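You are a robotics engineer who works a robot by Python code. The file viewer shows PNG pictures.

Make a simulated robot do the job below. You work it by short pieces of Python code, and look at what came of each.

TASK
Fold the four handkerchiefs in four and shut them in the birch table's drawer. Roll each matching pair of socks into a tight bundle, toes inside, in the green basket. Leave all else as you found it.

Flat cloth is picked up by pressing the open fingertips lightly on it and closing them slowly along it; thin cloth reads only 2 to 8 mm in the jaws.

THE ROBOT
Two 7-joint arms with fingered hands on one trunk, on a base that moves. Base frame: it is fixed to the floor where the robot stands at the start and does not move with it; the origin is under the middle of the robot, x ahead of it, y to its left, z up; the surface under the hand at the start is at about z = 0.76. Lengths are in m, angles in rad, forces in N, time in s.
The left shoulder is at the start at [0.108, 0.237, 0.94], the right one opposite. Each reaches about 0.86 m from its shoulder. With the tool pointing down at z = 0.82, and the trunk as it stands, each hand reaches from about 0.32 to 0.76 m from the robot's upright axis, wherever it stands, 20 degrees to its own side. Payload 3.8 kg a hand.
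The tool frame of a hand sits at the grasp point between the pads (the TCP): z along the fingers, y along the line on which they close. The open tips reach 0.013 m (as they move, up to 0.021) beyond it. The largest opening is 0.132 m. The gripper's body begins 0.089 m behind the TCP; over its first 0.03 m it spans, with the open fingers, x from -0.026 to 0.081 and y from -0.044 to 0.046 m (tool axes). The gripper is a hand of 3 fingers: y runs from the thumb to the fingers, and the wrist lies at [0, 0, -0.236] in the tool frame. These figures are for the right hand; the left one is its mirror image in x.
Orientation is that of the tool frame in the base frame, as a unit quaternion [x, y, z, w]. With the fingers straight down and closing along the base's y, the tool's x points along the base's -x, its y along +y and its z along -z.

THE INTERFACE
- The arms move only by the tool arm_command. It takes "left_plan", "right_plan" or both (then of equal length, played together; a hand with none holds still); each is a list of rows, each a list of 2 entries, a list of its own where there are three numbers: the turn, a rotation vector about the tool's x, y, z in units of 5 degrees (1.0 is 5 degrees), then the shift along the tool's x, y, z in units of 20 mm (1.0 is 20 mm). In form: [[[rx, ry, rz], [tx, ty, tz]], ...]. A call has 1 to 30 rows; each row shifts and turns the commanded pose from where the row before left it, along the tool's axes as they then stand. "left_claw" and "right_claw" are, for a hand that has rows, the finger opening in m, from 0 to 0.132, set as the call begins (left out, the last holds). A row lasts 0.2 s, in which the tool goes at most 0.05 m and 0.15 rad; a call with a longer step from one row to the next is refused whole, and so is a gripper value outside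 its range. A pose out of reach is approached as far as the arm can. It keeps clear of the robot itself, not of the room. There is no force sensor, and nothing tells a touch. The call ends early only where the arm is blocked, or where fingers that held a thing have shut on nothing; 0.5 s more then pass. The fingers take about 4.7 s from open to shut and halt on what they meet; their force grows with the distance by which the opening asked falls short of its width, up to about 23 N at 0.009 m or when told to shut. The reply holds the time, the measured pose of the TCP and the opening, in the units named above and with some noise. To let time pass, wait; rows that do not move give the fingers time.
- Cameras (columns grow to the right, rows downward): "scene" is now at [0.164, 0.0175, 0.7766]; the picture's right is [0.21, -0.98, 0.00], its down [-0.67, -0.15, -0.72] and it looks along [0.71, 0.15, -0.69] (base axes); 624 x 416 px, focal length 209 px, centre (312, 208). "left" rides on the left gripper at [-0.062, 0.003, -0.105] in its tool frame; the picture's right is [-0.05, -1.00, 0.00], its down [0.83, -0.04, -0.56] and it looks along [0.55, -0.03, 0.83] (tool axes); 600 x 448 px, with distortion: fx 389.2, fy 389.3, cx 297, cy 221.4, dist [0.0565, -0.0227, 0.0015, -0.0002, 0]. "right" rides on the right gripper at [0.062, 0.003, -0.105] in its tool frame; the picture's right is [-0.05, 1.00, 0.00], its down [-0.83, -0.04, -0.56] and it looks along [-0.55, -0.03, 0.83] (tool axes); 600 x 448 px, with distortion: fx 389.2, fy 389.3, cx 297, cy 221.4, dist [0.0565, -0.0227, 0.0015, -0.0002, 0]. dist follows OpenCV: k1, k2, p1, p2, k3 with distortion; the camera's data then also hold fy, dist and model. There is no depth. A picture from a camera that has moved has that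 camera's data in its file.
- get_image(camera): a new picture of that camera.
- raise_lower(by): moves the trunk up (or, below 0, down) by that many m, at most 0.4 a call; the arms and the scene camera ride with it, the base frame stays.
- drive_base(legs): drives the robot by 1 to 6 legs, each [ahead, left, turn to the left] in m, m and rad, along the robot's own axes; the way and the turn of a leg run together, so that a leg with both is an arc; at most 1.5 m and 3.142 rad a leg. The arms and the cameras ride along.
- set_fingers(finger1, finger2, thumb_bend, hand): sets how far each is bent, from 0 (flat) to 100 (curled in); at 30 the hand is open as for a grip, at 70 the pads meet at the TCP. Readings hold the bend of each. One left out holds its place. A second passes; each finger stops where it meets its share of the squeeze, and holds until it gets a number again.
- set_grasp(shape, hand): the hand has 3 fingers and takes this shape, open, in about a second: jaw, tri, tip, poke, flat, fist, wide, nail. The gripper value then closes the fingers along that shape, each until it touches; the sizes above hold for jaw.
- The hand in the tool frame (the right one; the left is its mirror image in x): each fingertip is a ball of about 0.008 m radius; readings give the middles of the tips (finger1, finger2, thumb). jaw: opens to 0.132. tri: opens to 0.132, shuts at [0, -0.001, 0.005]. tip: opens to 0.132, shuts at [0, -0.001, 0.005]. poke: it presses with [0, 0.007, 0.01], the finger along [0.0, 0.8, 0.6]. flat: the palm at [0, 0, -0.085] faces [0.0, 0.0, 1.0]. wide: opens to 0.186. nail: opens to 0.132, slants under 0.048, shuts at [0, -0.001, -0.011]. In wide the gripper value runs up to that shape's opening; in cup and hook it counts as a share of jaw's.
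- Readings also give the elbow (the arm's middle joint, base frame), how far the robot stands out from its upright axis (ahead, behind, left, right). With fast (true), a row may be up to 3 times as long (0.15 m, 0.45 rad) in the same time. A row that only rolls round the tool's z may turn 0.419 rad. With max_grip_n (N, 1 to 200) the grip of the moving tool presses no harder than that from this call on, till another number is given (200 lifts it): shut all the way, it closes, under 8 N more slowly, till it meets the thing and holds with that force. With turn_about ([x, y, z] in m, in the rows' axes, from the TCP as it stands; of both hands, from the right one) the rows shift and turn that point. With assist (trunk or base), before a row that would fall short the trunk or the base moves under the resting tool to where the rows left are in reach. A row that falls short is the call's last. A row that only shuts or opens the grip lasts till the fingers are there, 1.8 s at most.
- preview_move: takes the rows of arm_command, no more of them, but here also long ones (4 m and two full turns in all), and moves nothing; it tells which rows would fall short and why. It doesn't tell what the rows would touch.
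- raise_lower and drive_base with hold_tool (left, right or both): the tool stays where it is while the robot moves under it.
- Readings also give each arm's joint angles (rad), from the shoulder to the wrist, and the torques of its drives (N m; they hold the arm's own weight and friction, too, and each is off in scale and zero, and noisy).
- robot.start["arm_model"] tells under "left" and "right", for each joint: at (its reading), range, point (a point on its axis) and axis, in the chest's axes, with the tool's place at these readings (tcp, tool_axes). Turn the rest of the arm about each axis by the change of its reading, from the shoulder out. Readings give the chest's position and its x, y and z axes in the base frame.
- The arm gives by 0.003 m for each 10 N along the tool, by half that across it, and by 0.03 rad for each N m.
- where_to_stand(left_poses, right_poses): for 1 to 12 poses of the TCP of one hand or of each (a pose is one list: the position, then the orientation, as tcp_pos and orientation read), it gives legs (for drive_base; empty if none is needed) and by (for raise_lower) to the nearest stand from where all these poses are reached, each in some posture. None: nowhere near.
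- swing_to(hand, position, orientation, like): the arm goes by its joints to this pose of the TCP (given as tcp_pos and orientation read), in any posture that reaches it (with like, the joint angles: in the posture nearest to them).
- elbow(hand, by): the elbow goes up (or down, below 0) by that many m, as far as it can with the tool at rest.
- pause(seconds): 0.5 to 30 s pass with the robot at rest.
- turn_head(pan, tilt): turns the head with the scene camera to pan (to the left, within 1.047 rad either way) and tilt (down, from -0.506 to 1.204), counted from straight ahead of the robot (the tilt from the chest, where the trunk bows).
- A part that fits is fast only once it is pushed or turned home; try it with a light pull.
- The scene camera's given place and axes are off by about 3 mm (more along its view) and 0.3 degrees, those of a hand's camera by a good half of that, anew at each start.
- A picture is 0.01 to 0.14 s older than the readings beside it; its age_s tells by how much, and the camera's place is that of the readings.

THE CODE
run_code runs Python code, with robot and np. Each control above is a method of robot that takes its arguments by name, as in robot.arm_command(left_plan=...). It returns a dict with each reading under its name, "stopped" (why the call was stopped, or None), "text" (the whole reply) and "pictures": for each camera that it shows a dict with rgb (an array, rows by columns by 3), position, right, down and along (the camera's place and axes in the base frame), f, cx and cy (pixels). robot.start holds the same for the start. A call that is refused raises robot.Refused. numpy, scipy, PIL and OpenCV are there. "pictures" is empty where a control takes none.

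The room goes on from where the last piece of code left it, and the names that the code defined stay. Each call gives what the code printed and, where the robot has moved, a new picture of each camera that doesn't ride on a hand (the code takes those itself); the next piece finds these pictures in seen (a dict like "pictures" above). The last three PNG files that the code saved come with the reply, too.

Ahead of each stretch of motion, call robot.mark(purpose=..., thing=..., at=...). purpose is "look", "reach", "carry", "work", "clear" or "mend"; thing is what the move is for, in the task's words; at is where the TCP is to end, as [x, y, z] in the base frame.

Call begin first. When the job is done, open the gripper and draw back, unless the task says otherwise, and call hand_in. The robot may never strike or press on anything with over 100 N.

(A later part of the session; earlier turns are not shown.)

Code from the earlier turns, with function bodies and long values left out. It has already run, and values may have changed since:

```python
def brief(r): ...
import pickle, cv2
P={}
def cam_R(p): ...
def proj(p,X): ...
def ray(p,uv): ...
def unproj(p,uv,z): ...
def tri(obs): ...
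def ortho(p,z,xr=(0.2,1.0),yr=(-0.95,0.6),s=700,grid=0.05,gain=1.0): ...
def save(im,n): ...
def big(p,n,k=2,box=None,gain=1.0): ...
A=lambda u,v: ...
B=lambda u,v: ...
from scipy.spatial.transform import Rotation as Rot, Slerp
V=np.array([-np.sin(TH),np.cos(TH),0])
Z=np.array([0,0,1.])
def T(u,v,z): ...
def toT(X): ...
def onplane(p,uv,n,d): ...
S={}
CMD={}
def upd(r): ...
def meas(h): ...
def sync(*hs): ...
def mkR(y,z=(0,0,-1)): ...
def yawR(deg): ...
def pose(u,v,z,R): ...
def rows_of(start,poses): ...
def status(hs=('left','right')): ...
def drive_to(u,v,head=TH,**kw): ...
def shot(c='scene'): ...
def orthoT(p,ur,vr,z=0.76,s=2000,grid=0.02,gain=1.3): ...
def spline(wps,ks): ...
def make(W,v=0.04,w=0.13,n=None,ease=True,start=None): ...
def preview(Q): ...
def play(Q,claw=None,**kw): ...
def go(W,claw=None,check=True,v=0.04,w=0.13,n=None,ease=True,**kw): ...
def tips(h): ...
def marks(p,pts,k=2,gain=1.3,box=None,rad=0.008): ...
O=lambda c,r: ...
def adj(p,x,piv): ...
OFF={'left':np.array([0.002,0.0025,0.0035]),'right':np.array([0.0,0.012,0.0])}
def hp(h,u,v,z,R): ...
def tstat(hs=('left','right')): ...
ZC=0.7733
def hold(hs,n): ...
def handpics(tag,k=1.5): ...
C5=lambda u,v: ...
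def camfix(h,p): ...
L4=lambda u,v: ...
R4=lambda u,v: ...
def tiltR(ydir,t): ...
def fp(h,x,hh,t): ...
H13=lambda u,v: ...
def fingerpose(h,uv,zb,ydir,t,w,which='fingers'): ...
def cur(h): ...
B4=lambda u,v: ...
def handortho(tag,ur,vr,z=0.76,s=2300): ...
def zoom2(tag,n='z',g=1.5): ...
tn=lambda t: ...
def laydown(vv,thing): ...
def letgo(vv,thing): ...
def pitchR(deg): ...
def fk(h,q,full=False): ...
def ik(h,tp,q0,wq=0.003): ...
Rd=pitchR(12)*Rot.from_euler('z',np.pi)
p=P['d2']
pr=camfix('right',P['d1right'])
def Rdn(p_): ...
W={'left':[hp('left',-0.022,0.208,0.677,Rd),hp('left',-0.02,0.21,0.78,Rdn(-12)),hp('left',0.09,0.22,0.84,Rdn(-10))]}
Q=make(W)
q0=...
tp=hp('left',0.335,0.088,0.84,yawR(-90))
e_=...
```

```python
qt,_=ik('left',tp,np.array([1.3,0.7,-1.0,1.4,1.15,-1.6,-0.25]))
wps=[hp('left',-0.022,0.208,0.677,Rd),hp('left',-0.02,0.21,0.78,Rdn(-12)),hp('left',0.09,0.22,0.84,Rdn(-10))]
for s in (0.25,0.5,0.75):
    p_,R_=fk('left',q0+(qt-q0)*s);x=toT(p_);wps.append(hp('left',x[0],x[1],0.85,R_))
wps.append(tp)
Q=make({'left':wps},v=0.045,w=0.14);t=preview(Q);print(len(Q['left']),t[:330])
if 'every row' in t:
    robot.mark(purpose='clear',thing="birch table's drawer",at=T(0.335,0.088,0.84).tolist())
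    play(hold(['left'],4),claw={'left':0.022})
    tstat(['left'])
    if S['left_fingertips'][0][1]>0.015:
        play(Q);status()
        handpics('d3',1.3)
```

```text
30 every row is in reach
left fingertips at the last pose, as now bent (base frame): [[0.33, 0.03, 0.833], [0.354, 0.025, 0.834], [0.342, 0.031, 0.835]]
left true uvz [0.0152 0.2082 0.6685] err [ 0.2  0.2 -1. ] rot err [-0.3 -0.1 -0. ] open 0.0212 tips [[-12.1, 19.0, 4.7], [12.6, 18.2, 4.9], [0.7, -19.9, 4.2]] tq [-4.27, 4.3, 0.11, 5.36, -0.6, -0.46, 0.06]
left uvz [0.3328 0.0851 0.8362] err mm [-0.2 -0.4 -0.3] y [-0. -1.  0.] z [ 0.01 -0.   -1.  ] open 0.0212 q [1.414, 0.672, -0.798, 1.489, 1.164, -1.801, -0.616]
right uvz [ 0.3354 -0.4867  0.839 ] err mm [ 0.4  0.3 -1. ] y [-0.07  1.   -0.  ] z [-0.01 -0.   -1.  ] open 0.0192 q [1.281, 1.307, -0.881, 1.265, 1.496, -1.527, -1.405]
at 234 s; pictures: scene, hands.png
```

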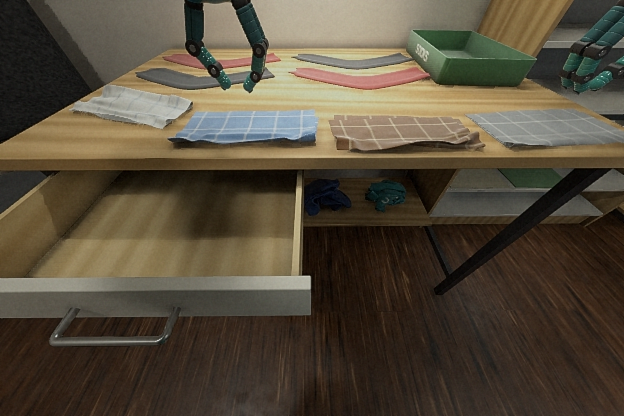

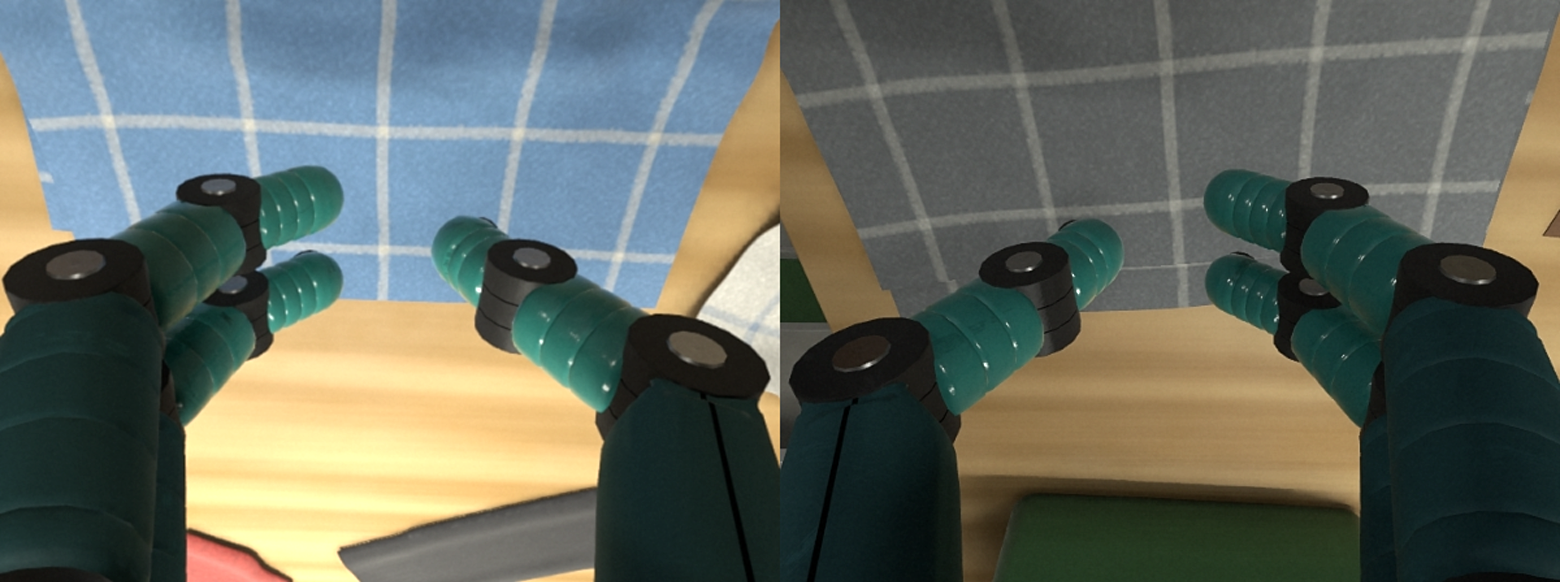

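```python
def dirv(deg): a=np.radians(deg); return np.array([np.cos(a),np.sin(a)])
def err(h): return toT(meas(h)[0]-CMD[h][0])
def touch(T_,z0,want=0.0022,zmin=0.764):
    """T_: {hand:(uv,R)}; go down till each hand gives by `want`"""
    z={h:z0 for h in T_}
    go({h:[hp(h,*T_[h][0],z0+0.018,T_[h][1]),hp(h,*T_[h][0],z0,T_[h][1])] for h in T_},v=0.016)
    for i in range(4):
        need={h:want-err(h)[2] for h in T_ if err(h)[2]<want-0.0009}
        if not need: break
        for h in need: z[h]=max(zmin,z[h]-min(0.003,need[h]+0.0005))
        go({h:[hp(h,*T_[h][0],z[h],T_[h][1])] for h in need},n=1,check=False)
    print('z',{h:round(z[h],4) for h in z},'give',{h:round(err(h)[2]*1000,1) for h in z})
    return z
def ortho1(h,ur,vr,z=0.761,s=3600,n='ho',gain=1.6):
    P['last'+h]=shot(h);q=camfix(h,P['last'+h]);im=orthoT(q,ur,vr,s=s,z=z,gain=gain)
    for X in toT(tips(h))+OFF[h]: cv2.circle(im,(int((vr[1]-X[1])*s),int((ur[1]-X[0])*s)),5,(255,0,255),2)
    if n: save(im,n)
    return im
yg=dirv(95.3);Rg=tiltR(yg,-1.5);cg=np.array([0.336,-0.474])
robot.mark(purpose='reach',thing='grey handkerchief',at=T(0.336,-0.493,0.772).tolist())
zz=touch({'right':(cg-0.0075*yg,Rg)},0.7725)
tstat(['right']);ortho1('right',(0.28,0.42),(-0.60,-0.35))
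```

```text
z {'right': 0.7725} give {'right': np.float64(2.5)}
right true uvz [ 0.3376 -0.4821  0.775 ] err [ 0.9 -0.6  2.5] rot err [0.1 0.  0.2] open 0.0198 tips [[12.5, 18.7, 5.1], [-12.7, 18.2, 5.2], [0.0, -18.1, 3.1]] tq [9.48, 8.21, 3.82, 0.5, 0.06, 0.13, 0.0]
at 236 s; pictures: scene, ho.png
```

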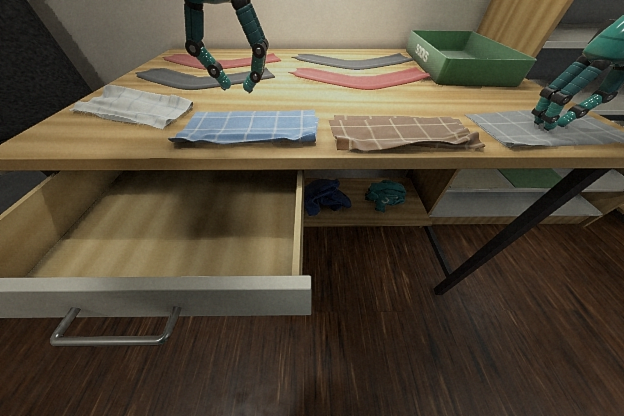

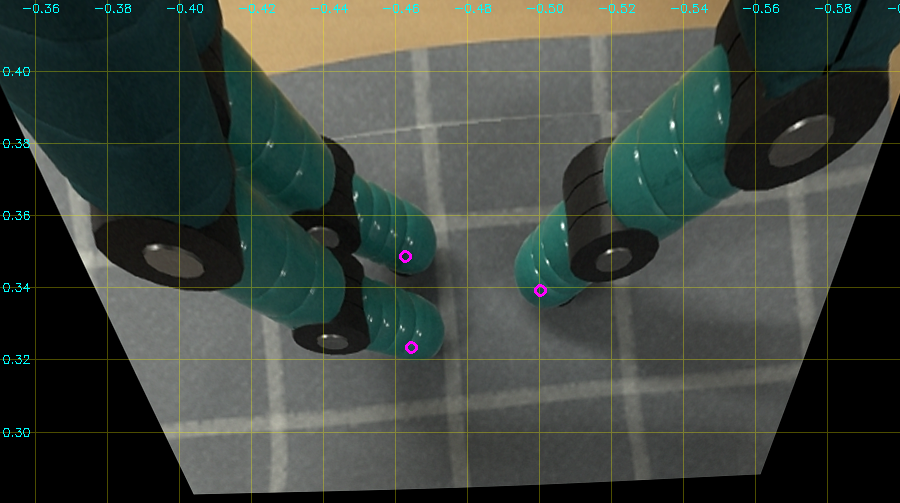

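```python
c=cg-0.0075*yg-0.010*yg
go({'right':[hp('right',*c,zz['right'],Rg)]},claw={'right':0.003},n=4,ease=False)
tstat(['right']);ortho1('right',(0.28,0.42),(-0.60,-0.35));big(P['lastright'],'a',2,gain=1.8)
big(shot(),'b',6,box=(460,90,624,170),gain=1.4)
```

```text
right true uvz [ 0.3387 -0.4908  0.773 ] err [1.  0.6 0.5] rot err [-0.1  0.2  0.2] open 0.006 tips [[12.3, 4.6, 2.6], [-11.8, 7.2, 3.2], [-0.3, -6.2, 1.0]] tq [10.32, 9.1, 4.87, 0.43, -0.16, 0.1, -0.04]
at 237 s; pictures: scene, ho.png, a.png, b.png
```

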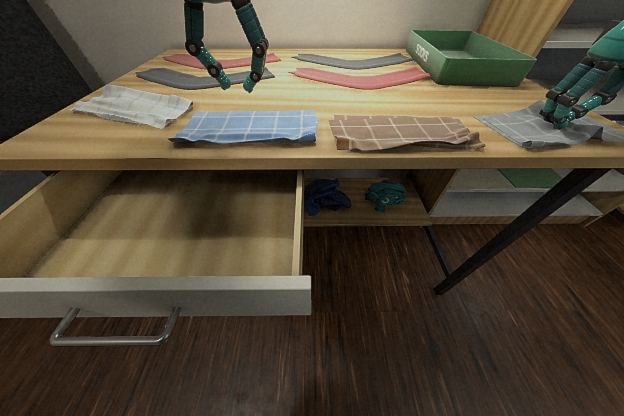

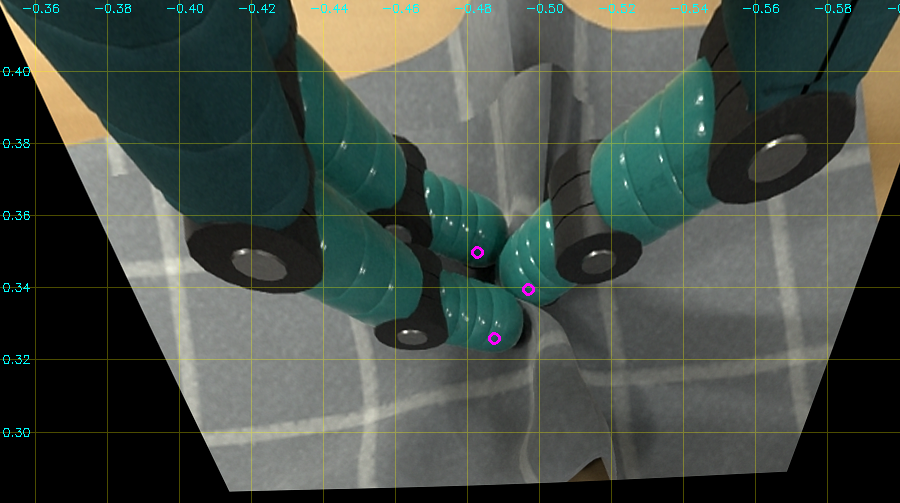

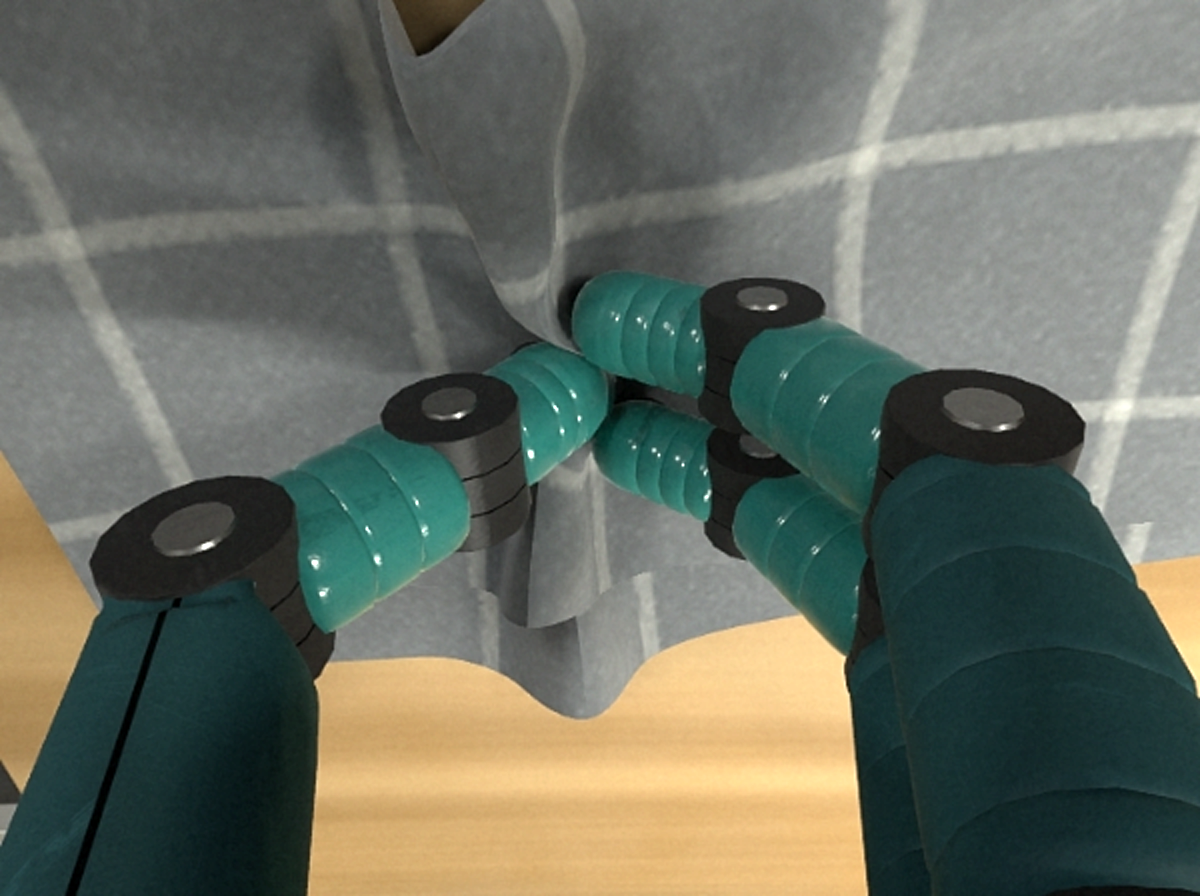

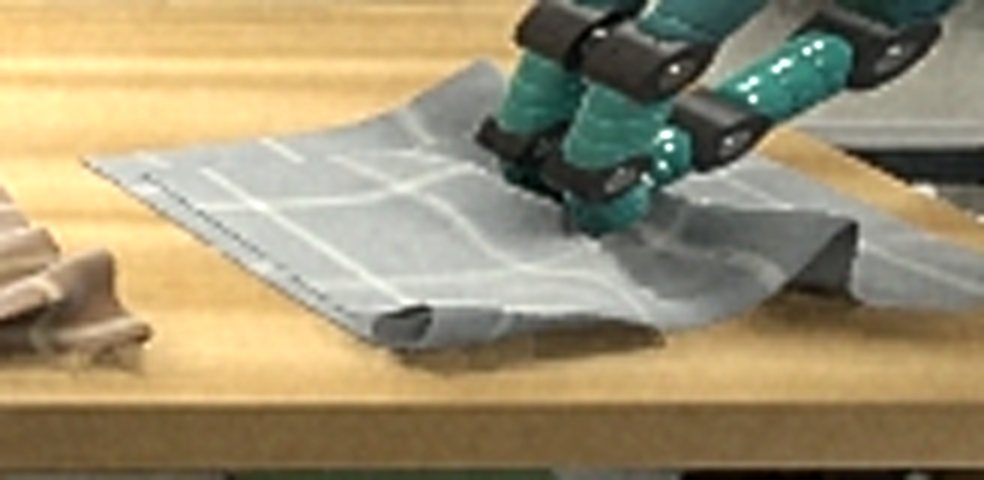

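```python
def deepbite(T_,zz,op=0.022,shift=0.003):
    """T_: {hand:(uv,R,ydir)}"""
    go({h:[hp(h,*cur(h)[:2],zz[h]+0.0065,T_[h][1])] for h in T_},n=1,check=False)
    go({h:[hp(h,*T_[h][0],zz[h]+0.0065,T_[h][1])] for h in T_},claw={h:op for h in T_},n=4,check=False)
    go({h:[hp(h,*T_[h][0],zz[h],T_[h][1])] for h in T_},n=2,check=False)
    for h in T_: P['pre'+h]=shot(h)
    go({h:[hp(h,*(T_[h][0]-shift*T_[h][2]),zz[h],T_[h][1])] for h in T_},claw={h:0.002 for h in T_},n=4,ease=False,check=False)
    for h in T_: P['post'+h]=shot(h)
    tstat(list(T_))
    save(np.clip(np.vstack([cv2.resize(np.hstack([P['pre'+h]['rgb'],P['post'+h]['rgb']]),None,fx=1.3,fy=1.3,interpolation=cv2.INTER_CUBIC) for h in T_])*1.5,0,255).astype(np.uint8),'bite')
deepbite({'right':(np.array([0.337,-0.489]),Rg,yg)},zz)
```

```text
right true uvz [ 0.3382 -0.4905  0.776 ] err [0.9 1.5 3.5] rot err [0.  0.1 0.1] open 0.0 tips [[12.1, 3.5, 6.2], [-11.5, 4.5, 5.2], [0.4, -6.5, 3.8]] tq [8.02, 8.95, 4.14, 0.01, -0.03, 0.01, -0.03]
at 243 s; pictures: scene, bite.png
```

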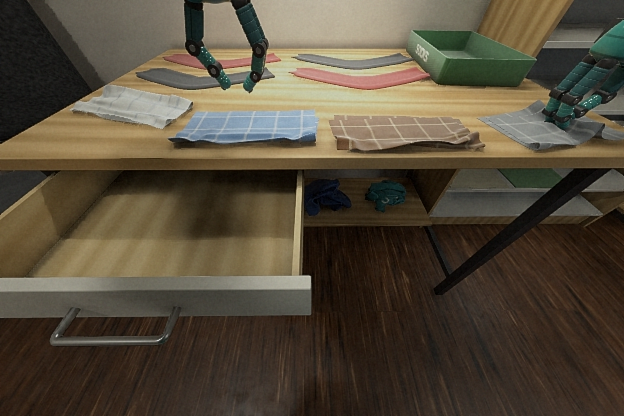

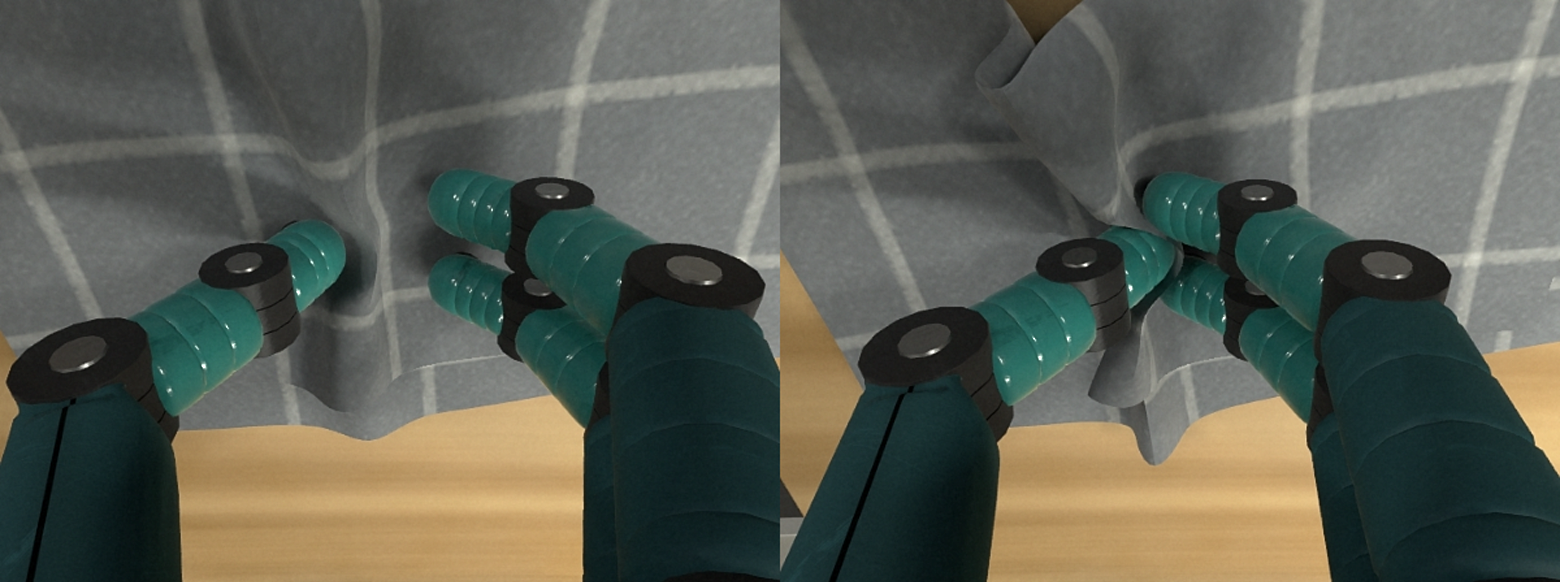

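```python
robot.mark(purpose='carry',thing='grey handkerchief',at=T(0.165,0.135,0.665).tolist())
go({'right':[hp('right',0.337,-0.488,ZC+0.055,Rg)]},v=0.012)
tstat(['right']);big(shot('right'),'a',1.7,gain=1.8);big(shot(),'b',6,box=(460,60,624,170),gain=1.4)
```

```text
right true uvz [ 0.3376 -0.4876  0.8276] err [ 0.6  0.4 -0.7] rot err [-0.1  0.3  0.2] open 0.0 tips [[12.2, 2.4, 4.8], [-11.5, 4.5, 5.2], [0.1, -6.6, 4.5]] tq [11.98, 9.79, 6.72, 0.23, 0.1, -0.09, -0.03]
at 245 s; pictures: scene, a.png, b.png
```

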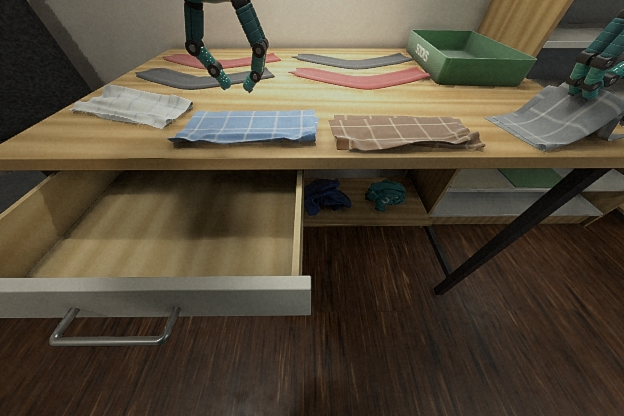

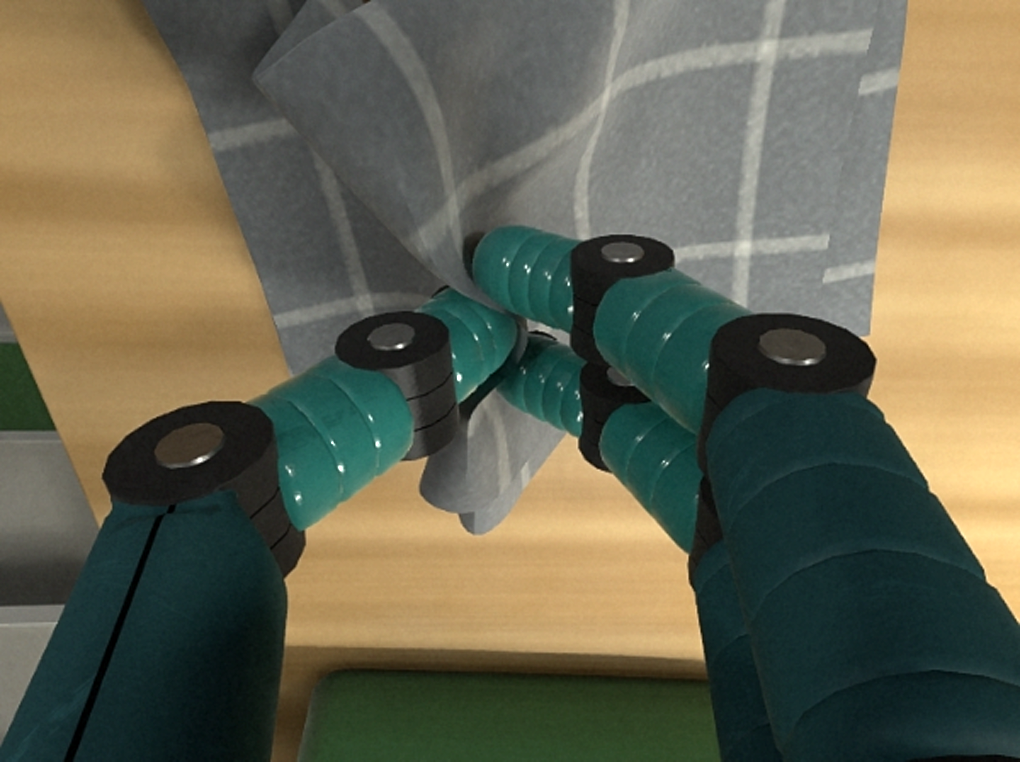

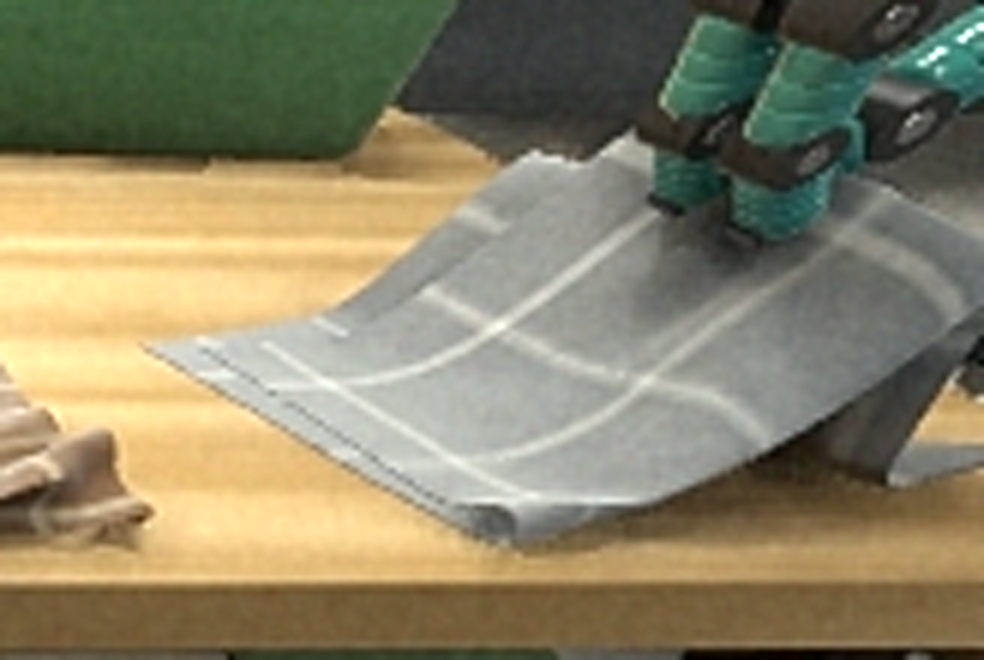

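```python
R90=yawR(90)
r=go({'right':[hp('right',0.335,-0.48,0.905,yawR(94)),hp('right',0.24,-0.33,0.925,yawR(92)),hp('right',0.16,-0.08,0.905,R90),hp('right',0.155,0.035,0.885,R90)]},v=0.03)
tstat(['right']);big(shot('right'),'a',1.7,gain=1.8);p=shot();P['g7']=p;big(p,'b',3,box=(120,20,440,330),gain=1.4)
```

```text
right true uvz [0.1548 0.0349 0.883 ] err [-0.2 -0.1 -2. ] rot err [ 0.   0.3 -0.4] open 0.0 tips [[12.2, 2.4, 4.8], [-11.5, 4.5, 5.2], [0.1, -6.6, 4.5]] tq [13.79, 2.97, 6.69, 0.96, -0.14, 0.1, 0.08]
at 252 s; pictures: scene, a.png, b.png
```

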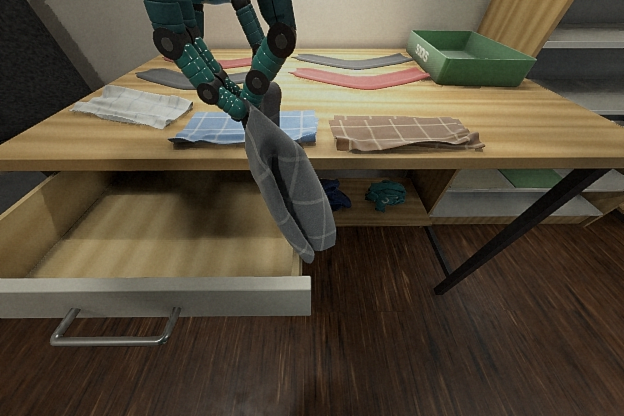

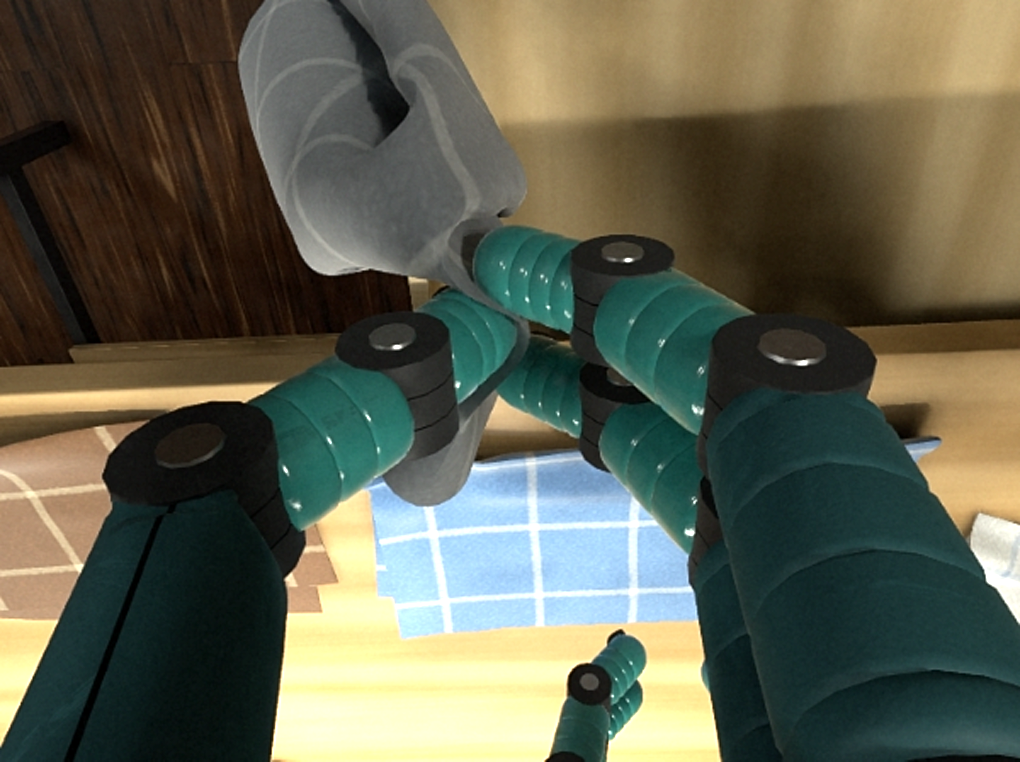

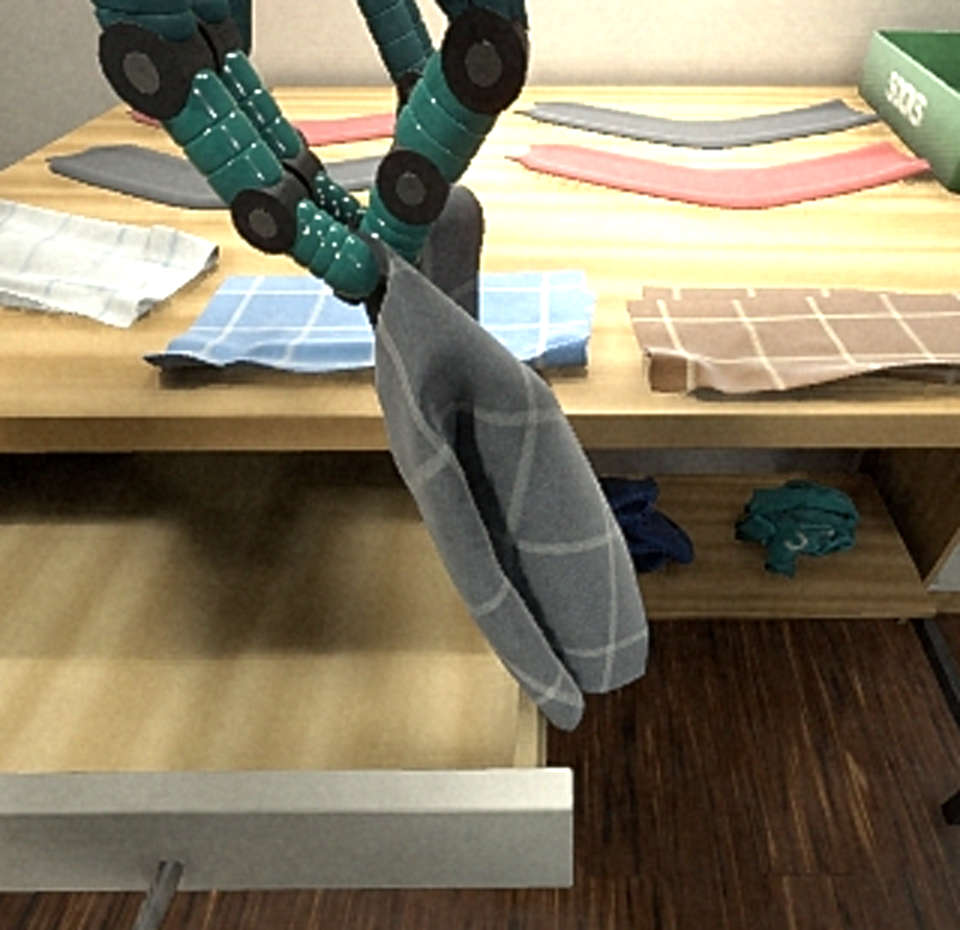

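```python
ZF=0.653
r=go({'right':[hp('right',0.16,0.10,0.84,R90),hp('right',0.16,0.105,ZF+0.10,R90),hp('right',0.16,0.125,ZF+0.065,tiltR([0,1],8))]},v=0.016)
tstat(['right']);big(shot('right'),'a',1.7,gain=1.8);p=shot();P['g8']=p;big(p,'b',4,box=(100,110,340,300),gain=1.6)
```

```text
right true uvz [0.1591 0.1244 0.7161] err [-0.9 -0.6 -1.9] rot err [-0.2  0.3 -0. ] open 0.0 tips [[12.2, 2.4, 4.8], [-11.5, 4.5, 5.2], [0.1, -6.6, 4.5]] tq [12.73, 0.72, 5.56, 1.36, -0.1, -0.03, 0.01]
at 260 s; pictures: scene, a.png, b.png
```

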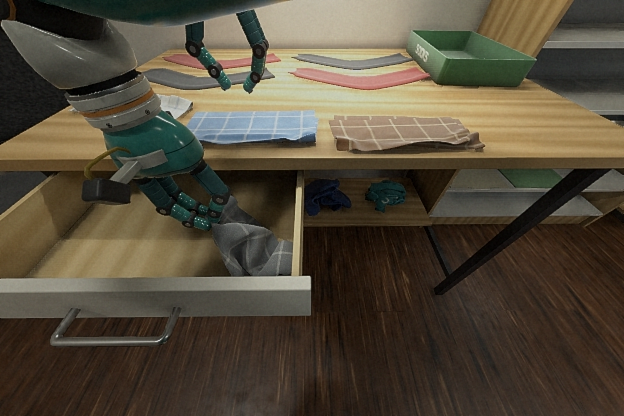

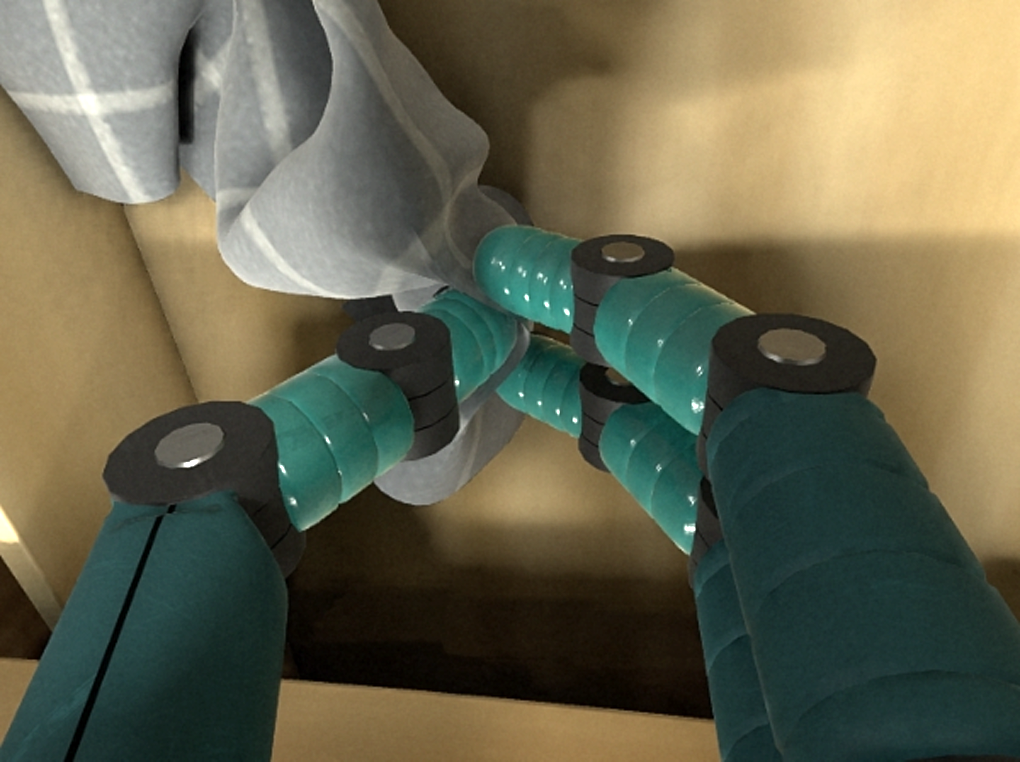

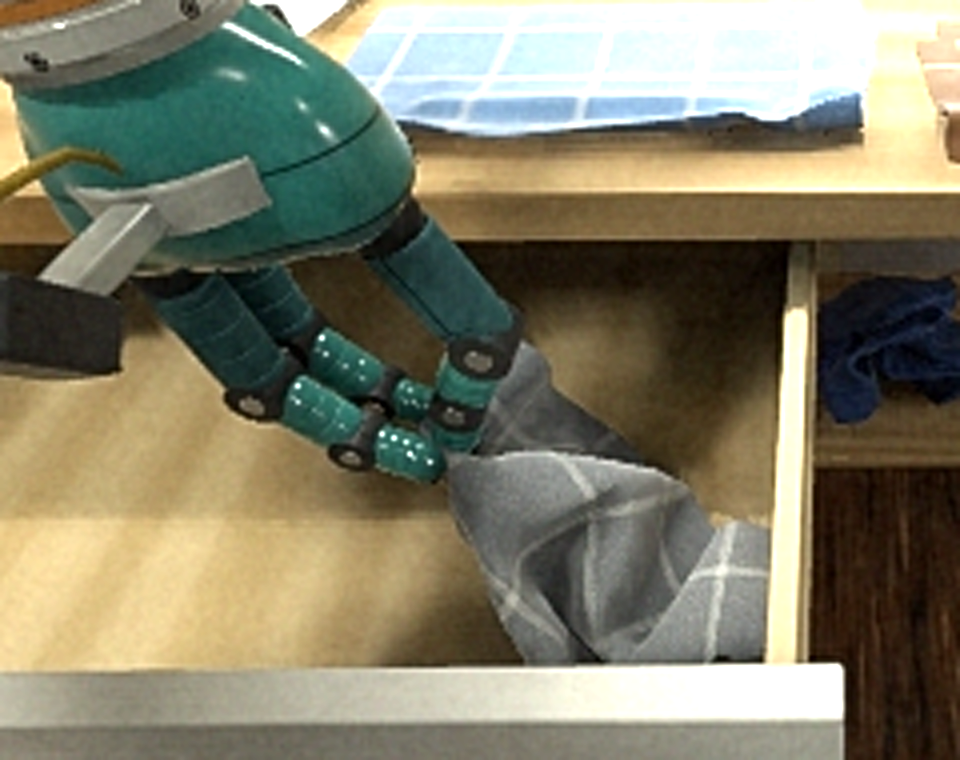

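```python
robot.mark(purpose='mend',thing='grey handkerchief',at=T(0.2,-0.2,1.0).tolist())
r=go({'right':[hp('right',0.16,0.09,0.82,R90),hp('right',0.165,0.05,0.97,R90),hp('right',0.19,-0.14,1.0,R90)]},v=0.03)
tstat(['right']);big(shot('right'),'a',1.7,gain=1.8);p=shot();P['g9']=p;big(p,'b',3,box=(300,0,620,300),gain=1.7)
```

```text
right true uvz [ 0.1901 -0.1399  0.9989] err [ 0.1  0.1 -1.1] rot err [0.  0.3 0.1] open 0.0 tips [[12.2, 2.4, 4.8], [-11.5, 4.5, 5.2], [0.1, -6.6, 4.5]] tq [12.62, 3.58, 6.42, -1.08, -0.08, -0.04, 0.04]
at 264 s; pictures: scene, a.png, b.png
```

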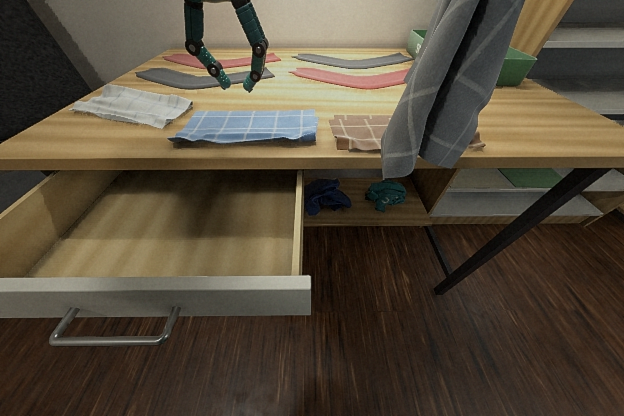

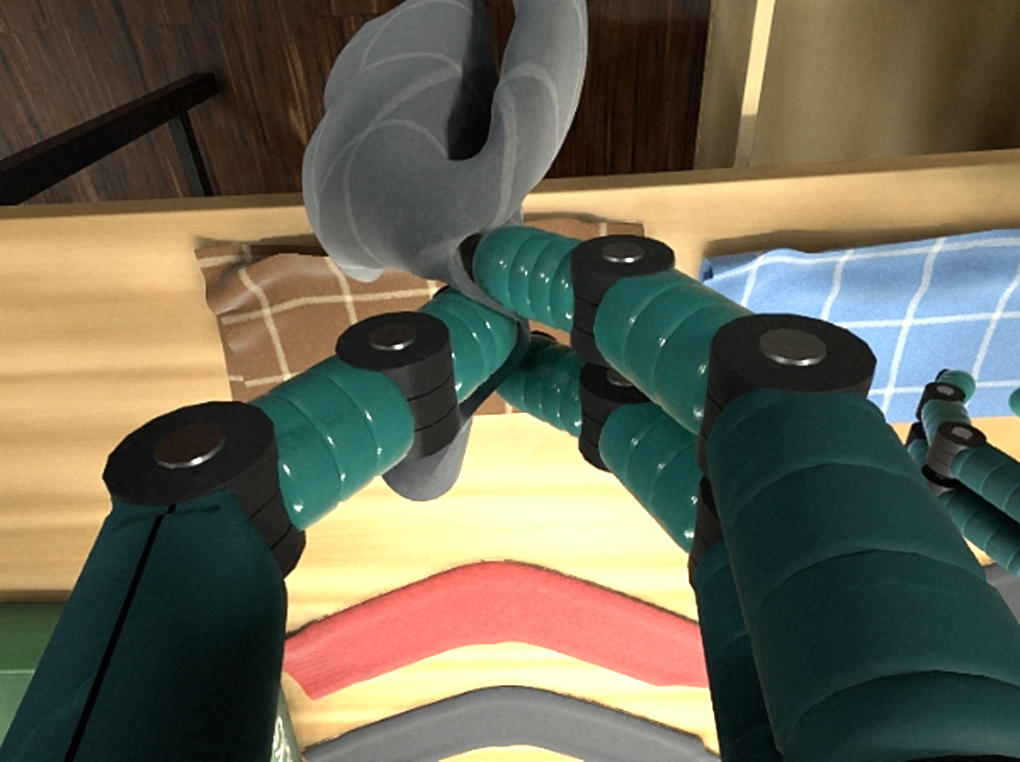

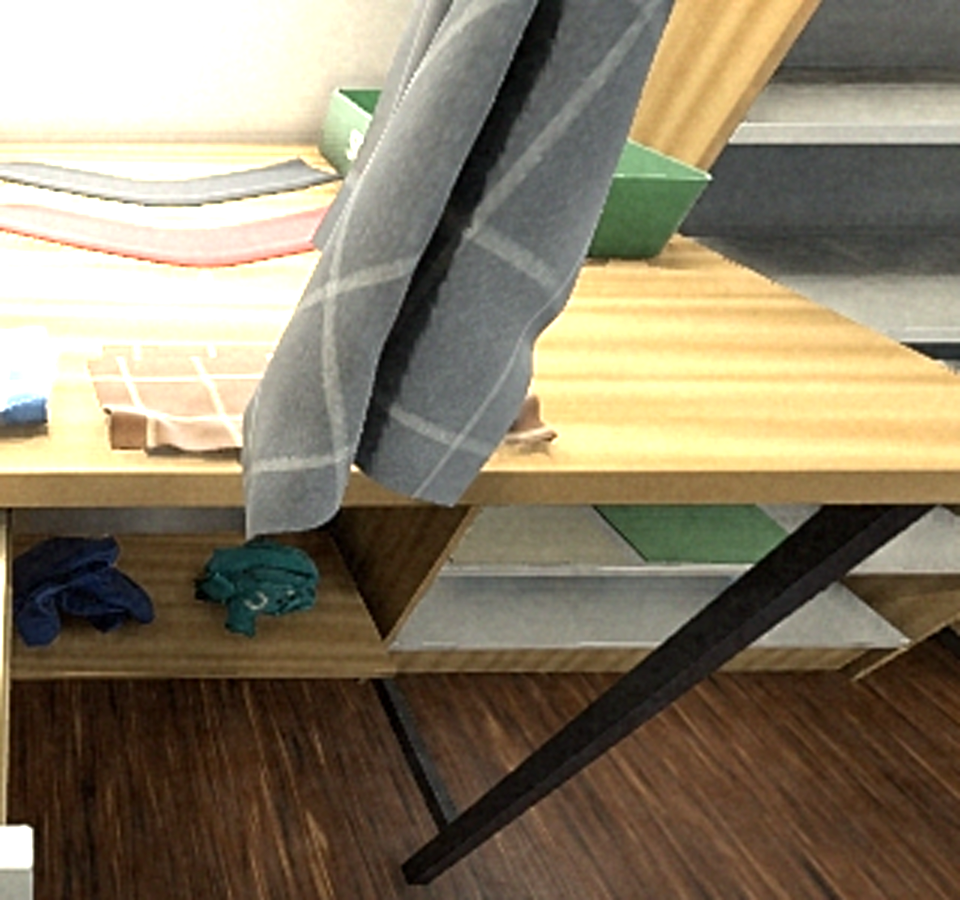

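```python
def leanU(deg,yaw=90): # fingertips point forward by deg, closing along yaw
    a=np.radians(deg);return mkR(np.r_[dirv(yaw),0],[np.sin(a),0,-np.cos(a)])
W={'right':[hp('right',0.30,-0.36,1.02,leanU(15)),hp('right',0.465,-0.475,1.005,leanU(30)),hp('right',0.46,-0.478,0.965,leanU(30)),hp('right',0.38,-0.478,0.90,leanU(33)),hp('right',0.30,-0.478,0.83,leanU(38)),hp('right',0.272,-0.478,0.795,leanU(40))]}
robot.mark(purpose='mend',thing='grey handkerchief',at=T(0.272,-0.49,0.795).tolist())
r=go(W,v=0.028)
tstat(['right']);big(shot('right'),'a',1.7,gain=1.8);p=shot();big(p,'b',5,box=(424,40,624,180),gain=1.4)
```

```text
right true uvz [ 0.272  -0.479   0.7932] err [ 0.  -1.  -1.8] rot err [-0.2  0.4 -0.2] open 0.0 tips [[11.4, 2.6, 6.3], [-11.5, 4.5, 5.2], [0.1, -6.6, 4.5]] tq [5.45, 11.08, 5.9, -0.31, -0.34, 0.3, -0.01]
at 271 s; pictures: scene, a.png, b.png
```

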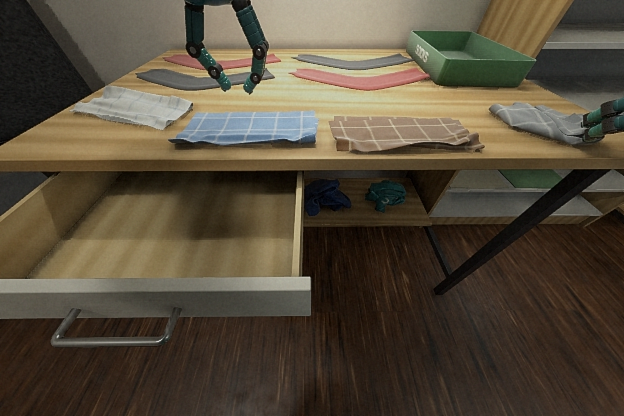

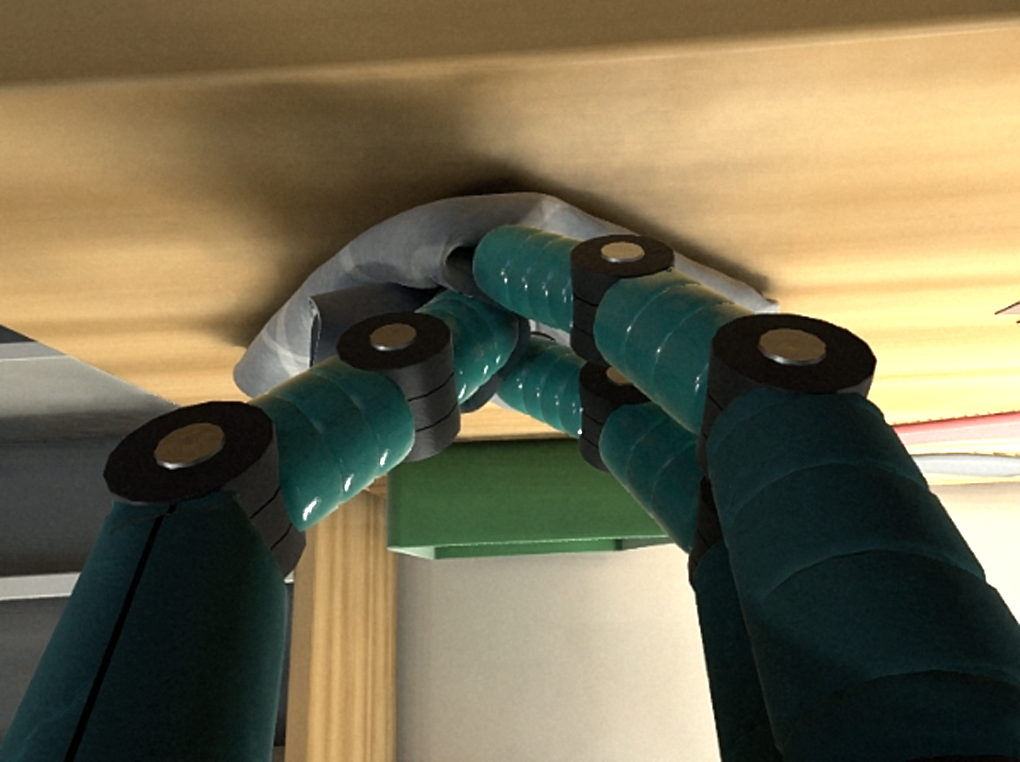

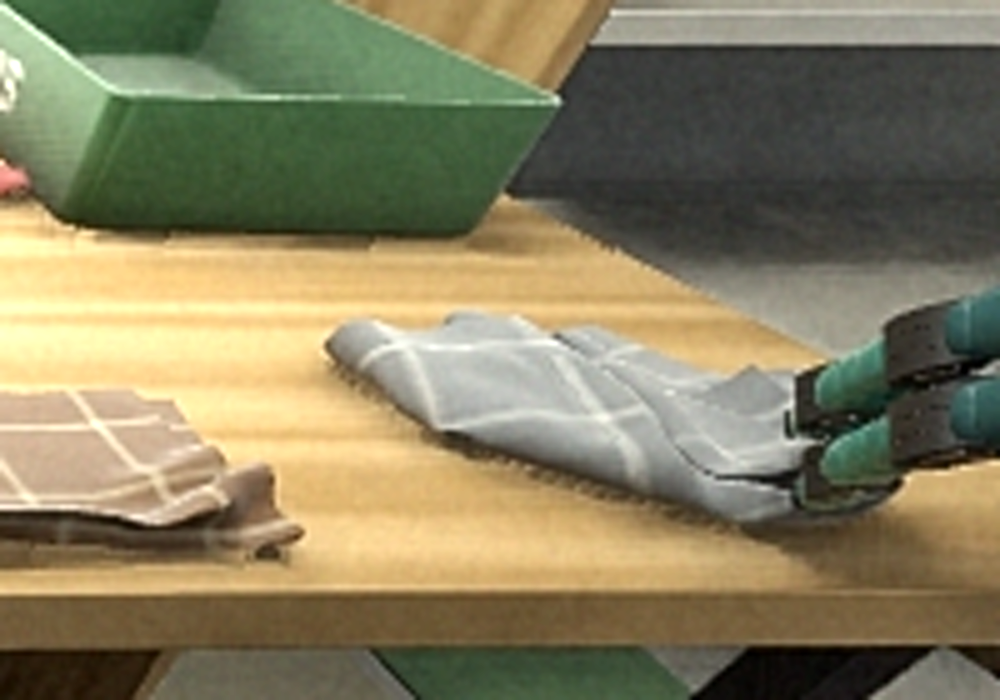

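```python
robot.mark(purpose='clear',thing='grey handkerchief',at=T(0.33,-0.2,0.84).tolist())
play(hold(['right'],4),claw={'right':0.022})
go({'right':[hp('right',0.255,-0.478,0.83,leanU(30)),hp('right',0.31,-0.46,0.93,leanU(0))]},v=0.03)
ortho1('right',(0.22,0.56),(-0.64,-0.30),s=2800,z=0.765,gain=1.9);big(P['lastright'],'a',1.7,gain=1.9)
```

```text
at 275 s; pictures: scene, ho.png, a.png
```

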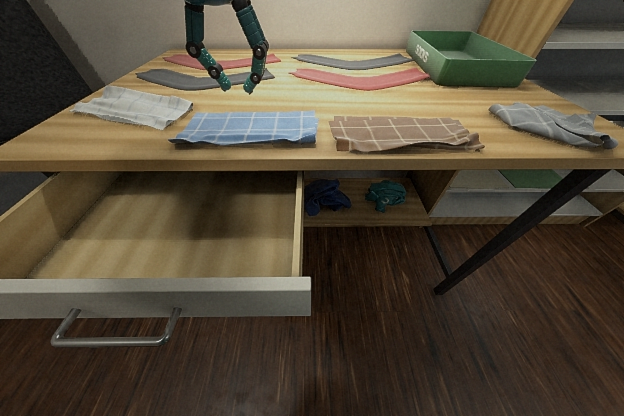

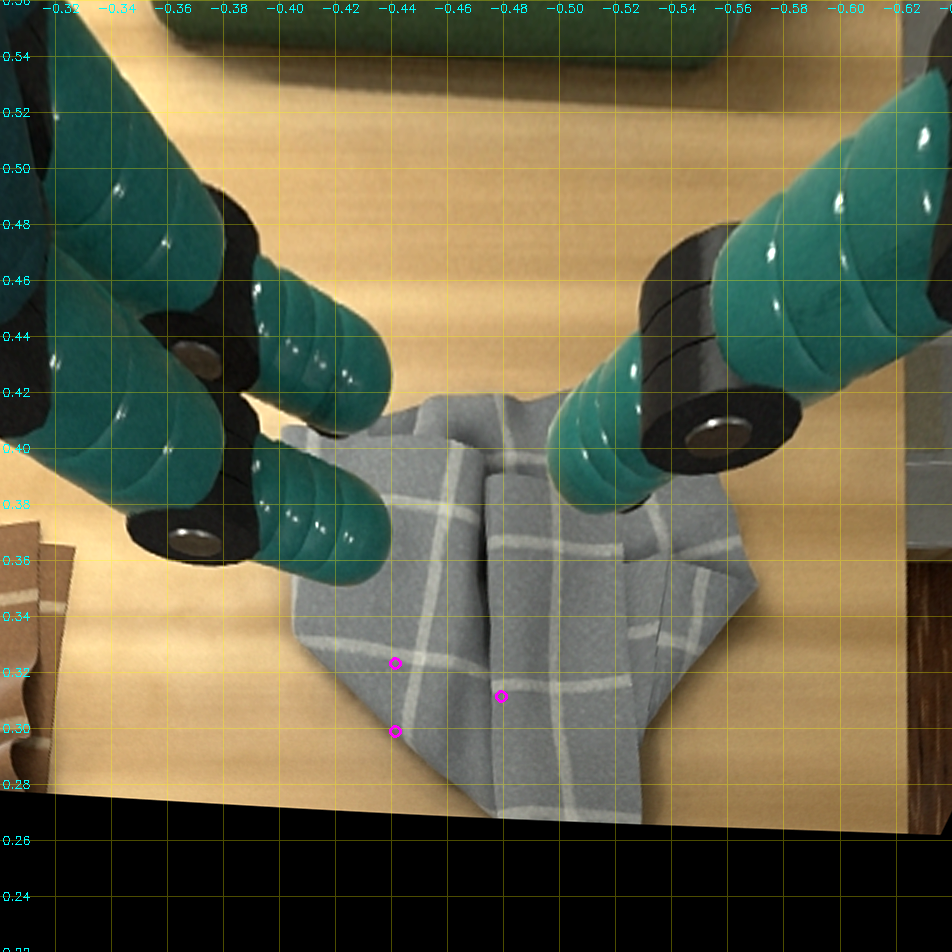

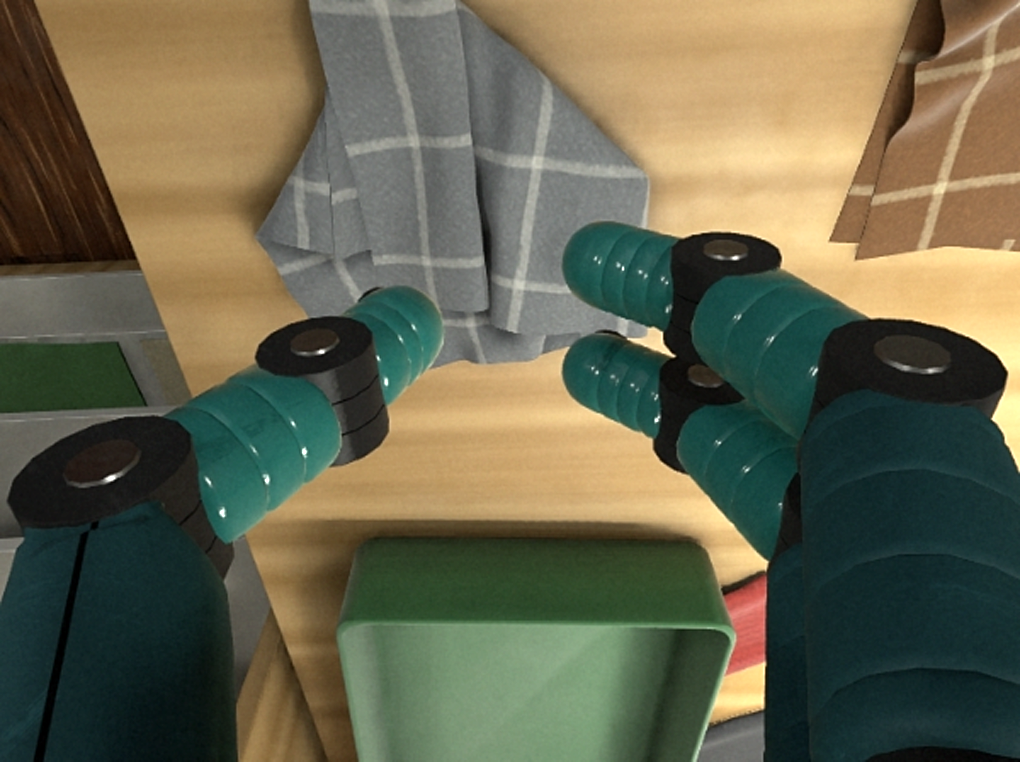

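```python
robot.mark(purpose='reach',thing='brown handkerchief',at=T(0.32,-0.2,0.84).tolist())
go({'right':[hp('right',0.32,-0.19,0.84,R90)]},claw={'right':0.02})
a=ortho1('left',(0.25,0.43),(-0.06,0.24),n=None,s=2700);b=ortho1('right',(0.25,0.43),(-0.34,-0.04),n=None,s=2700);save(np.hstack([a,b]),'ho')
```

```text
at 277 s; pictures: scene, ho.png
```

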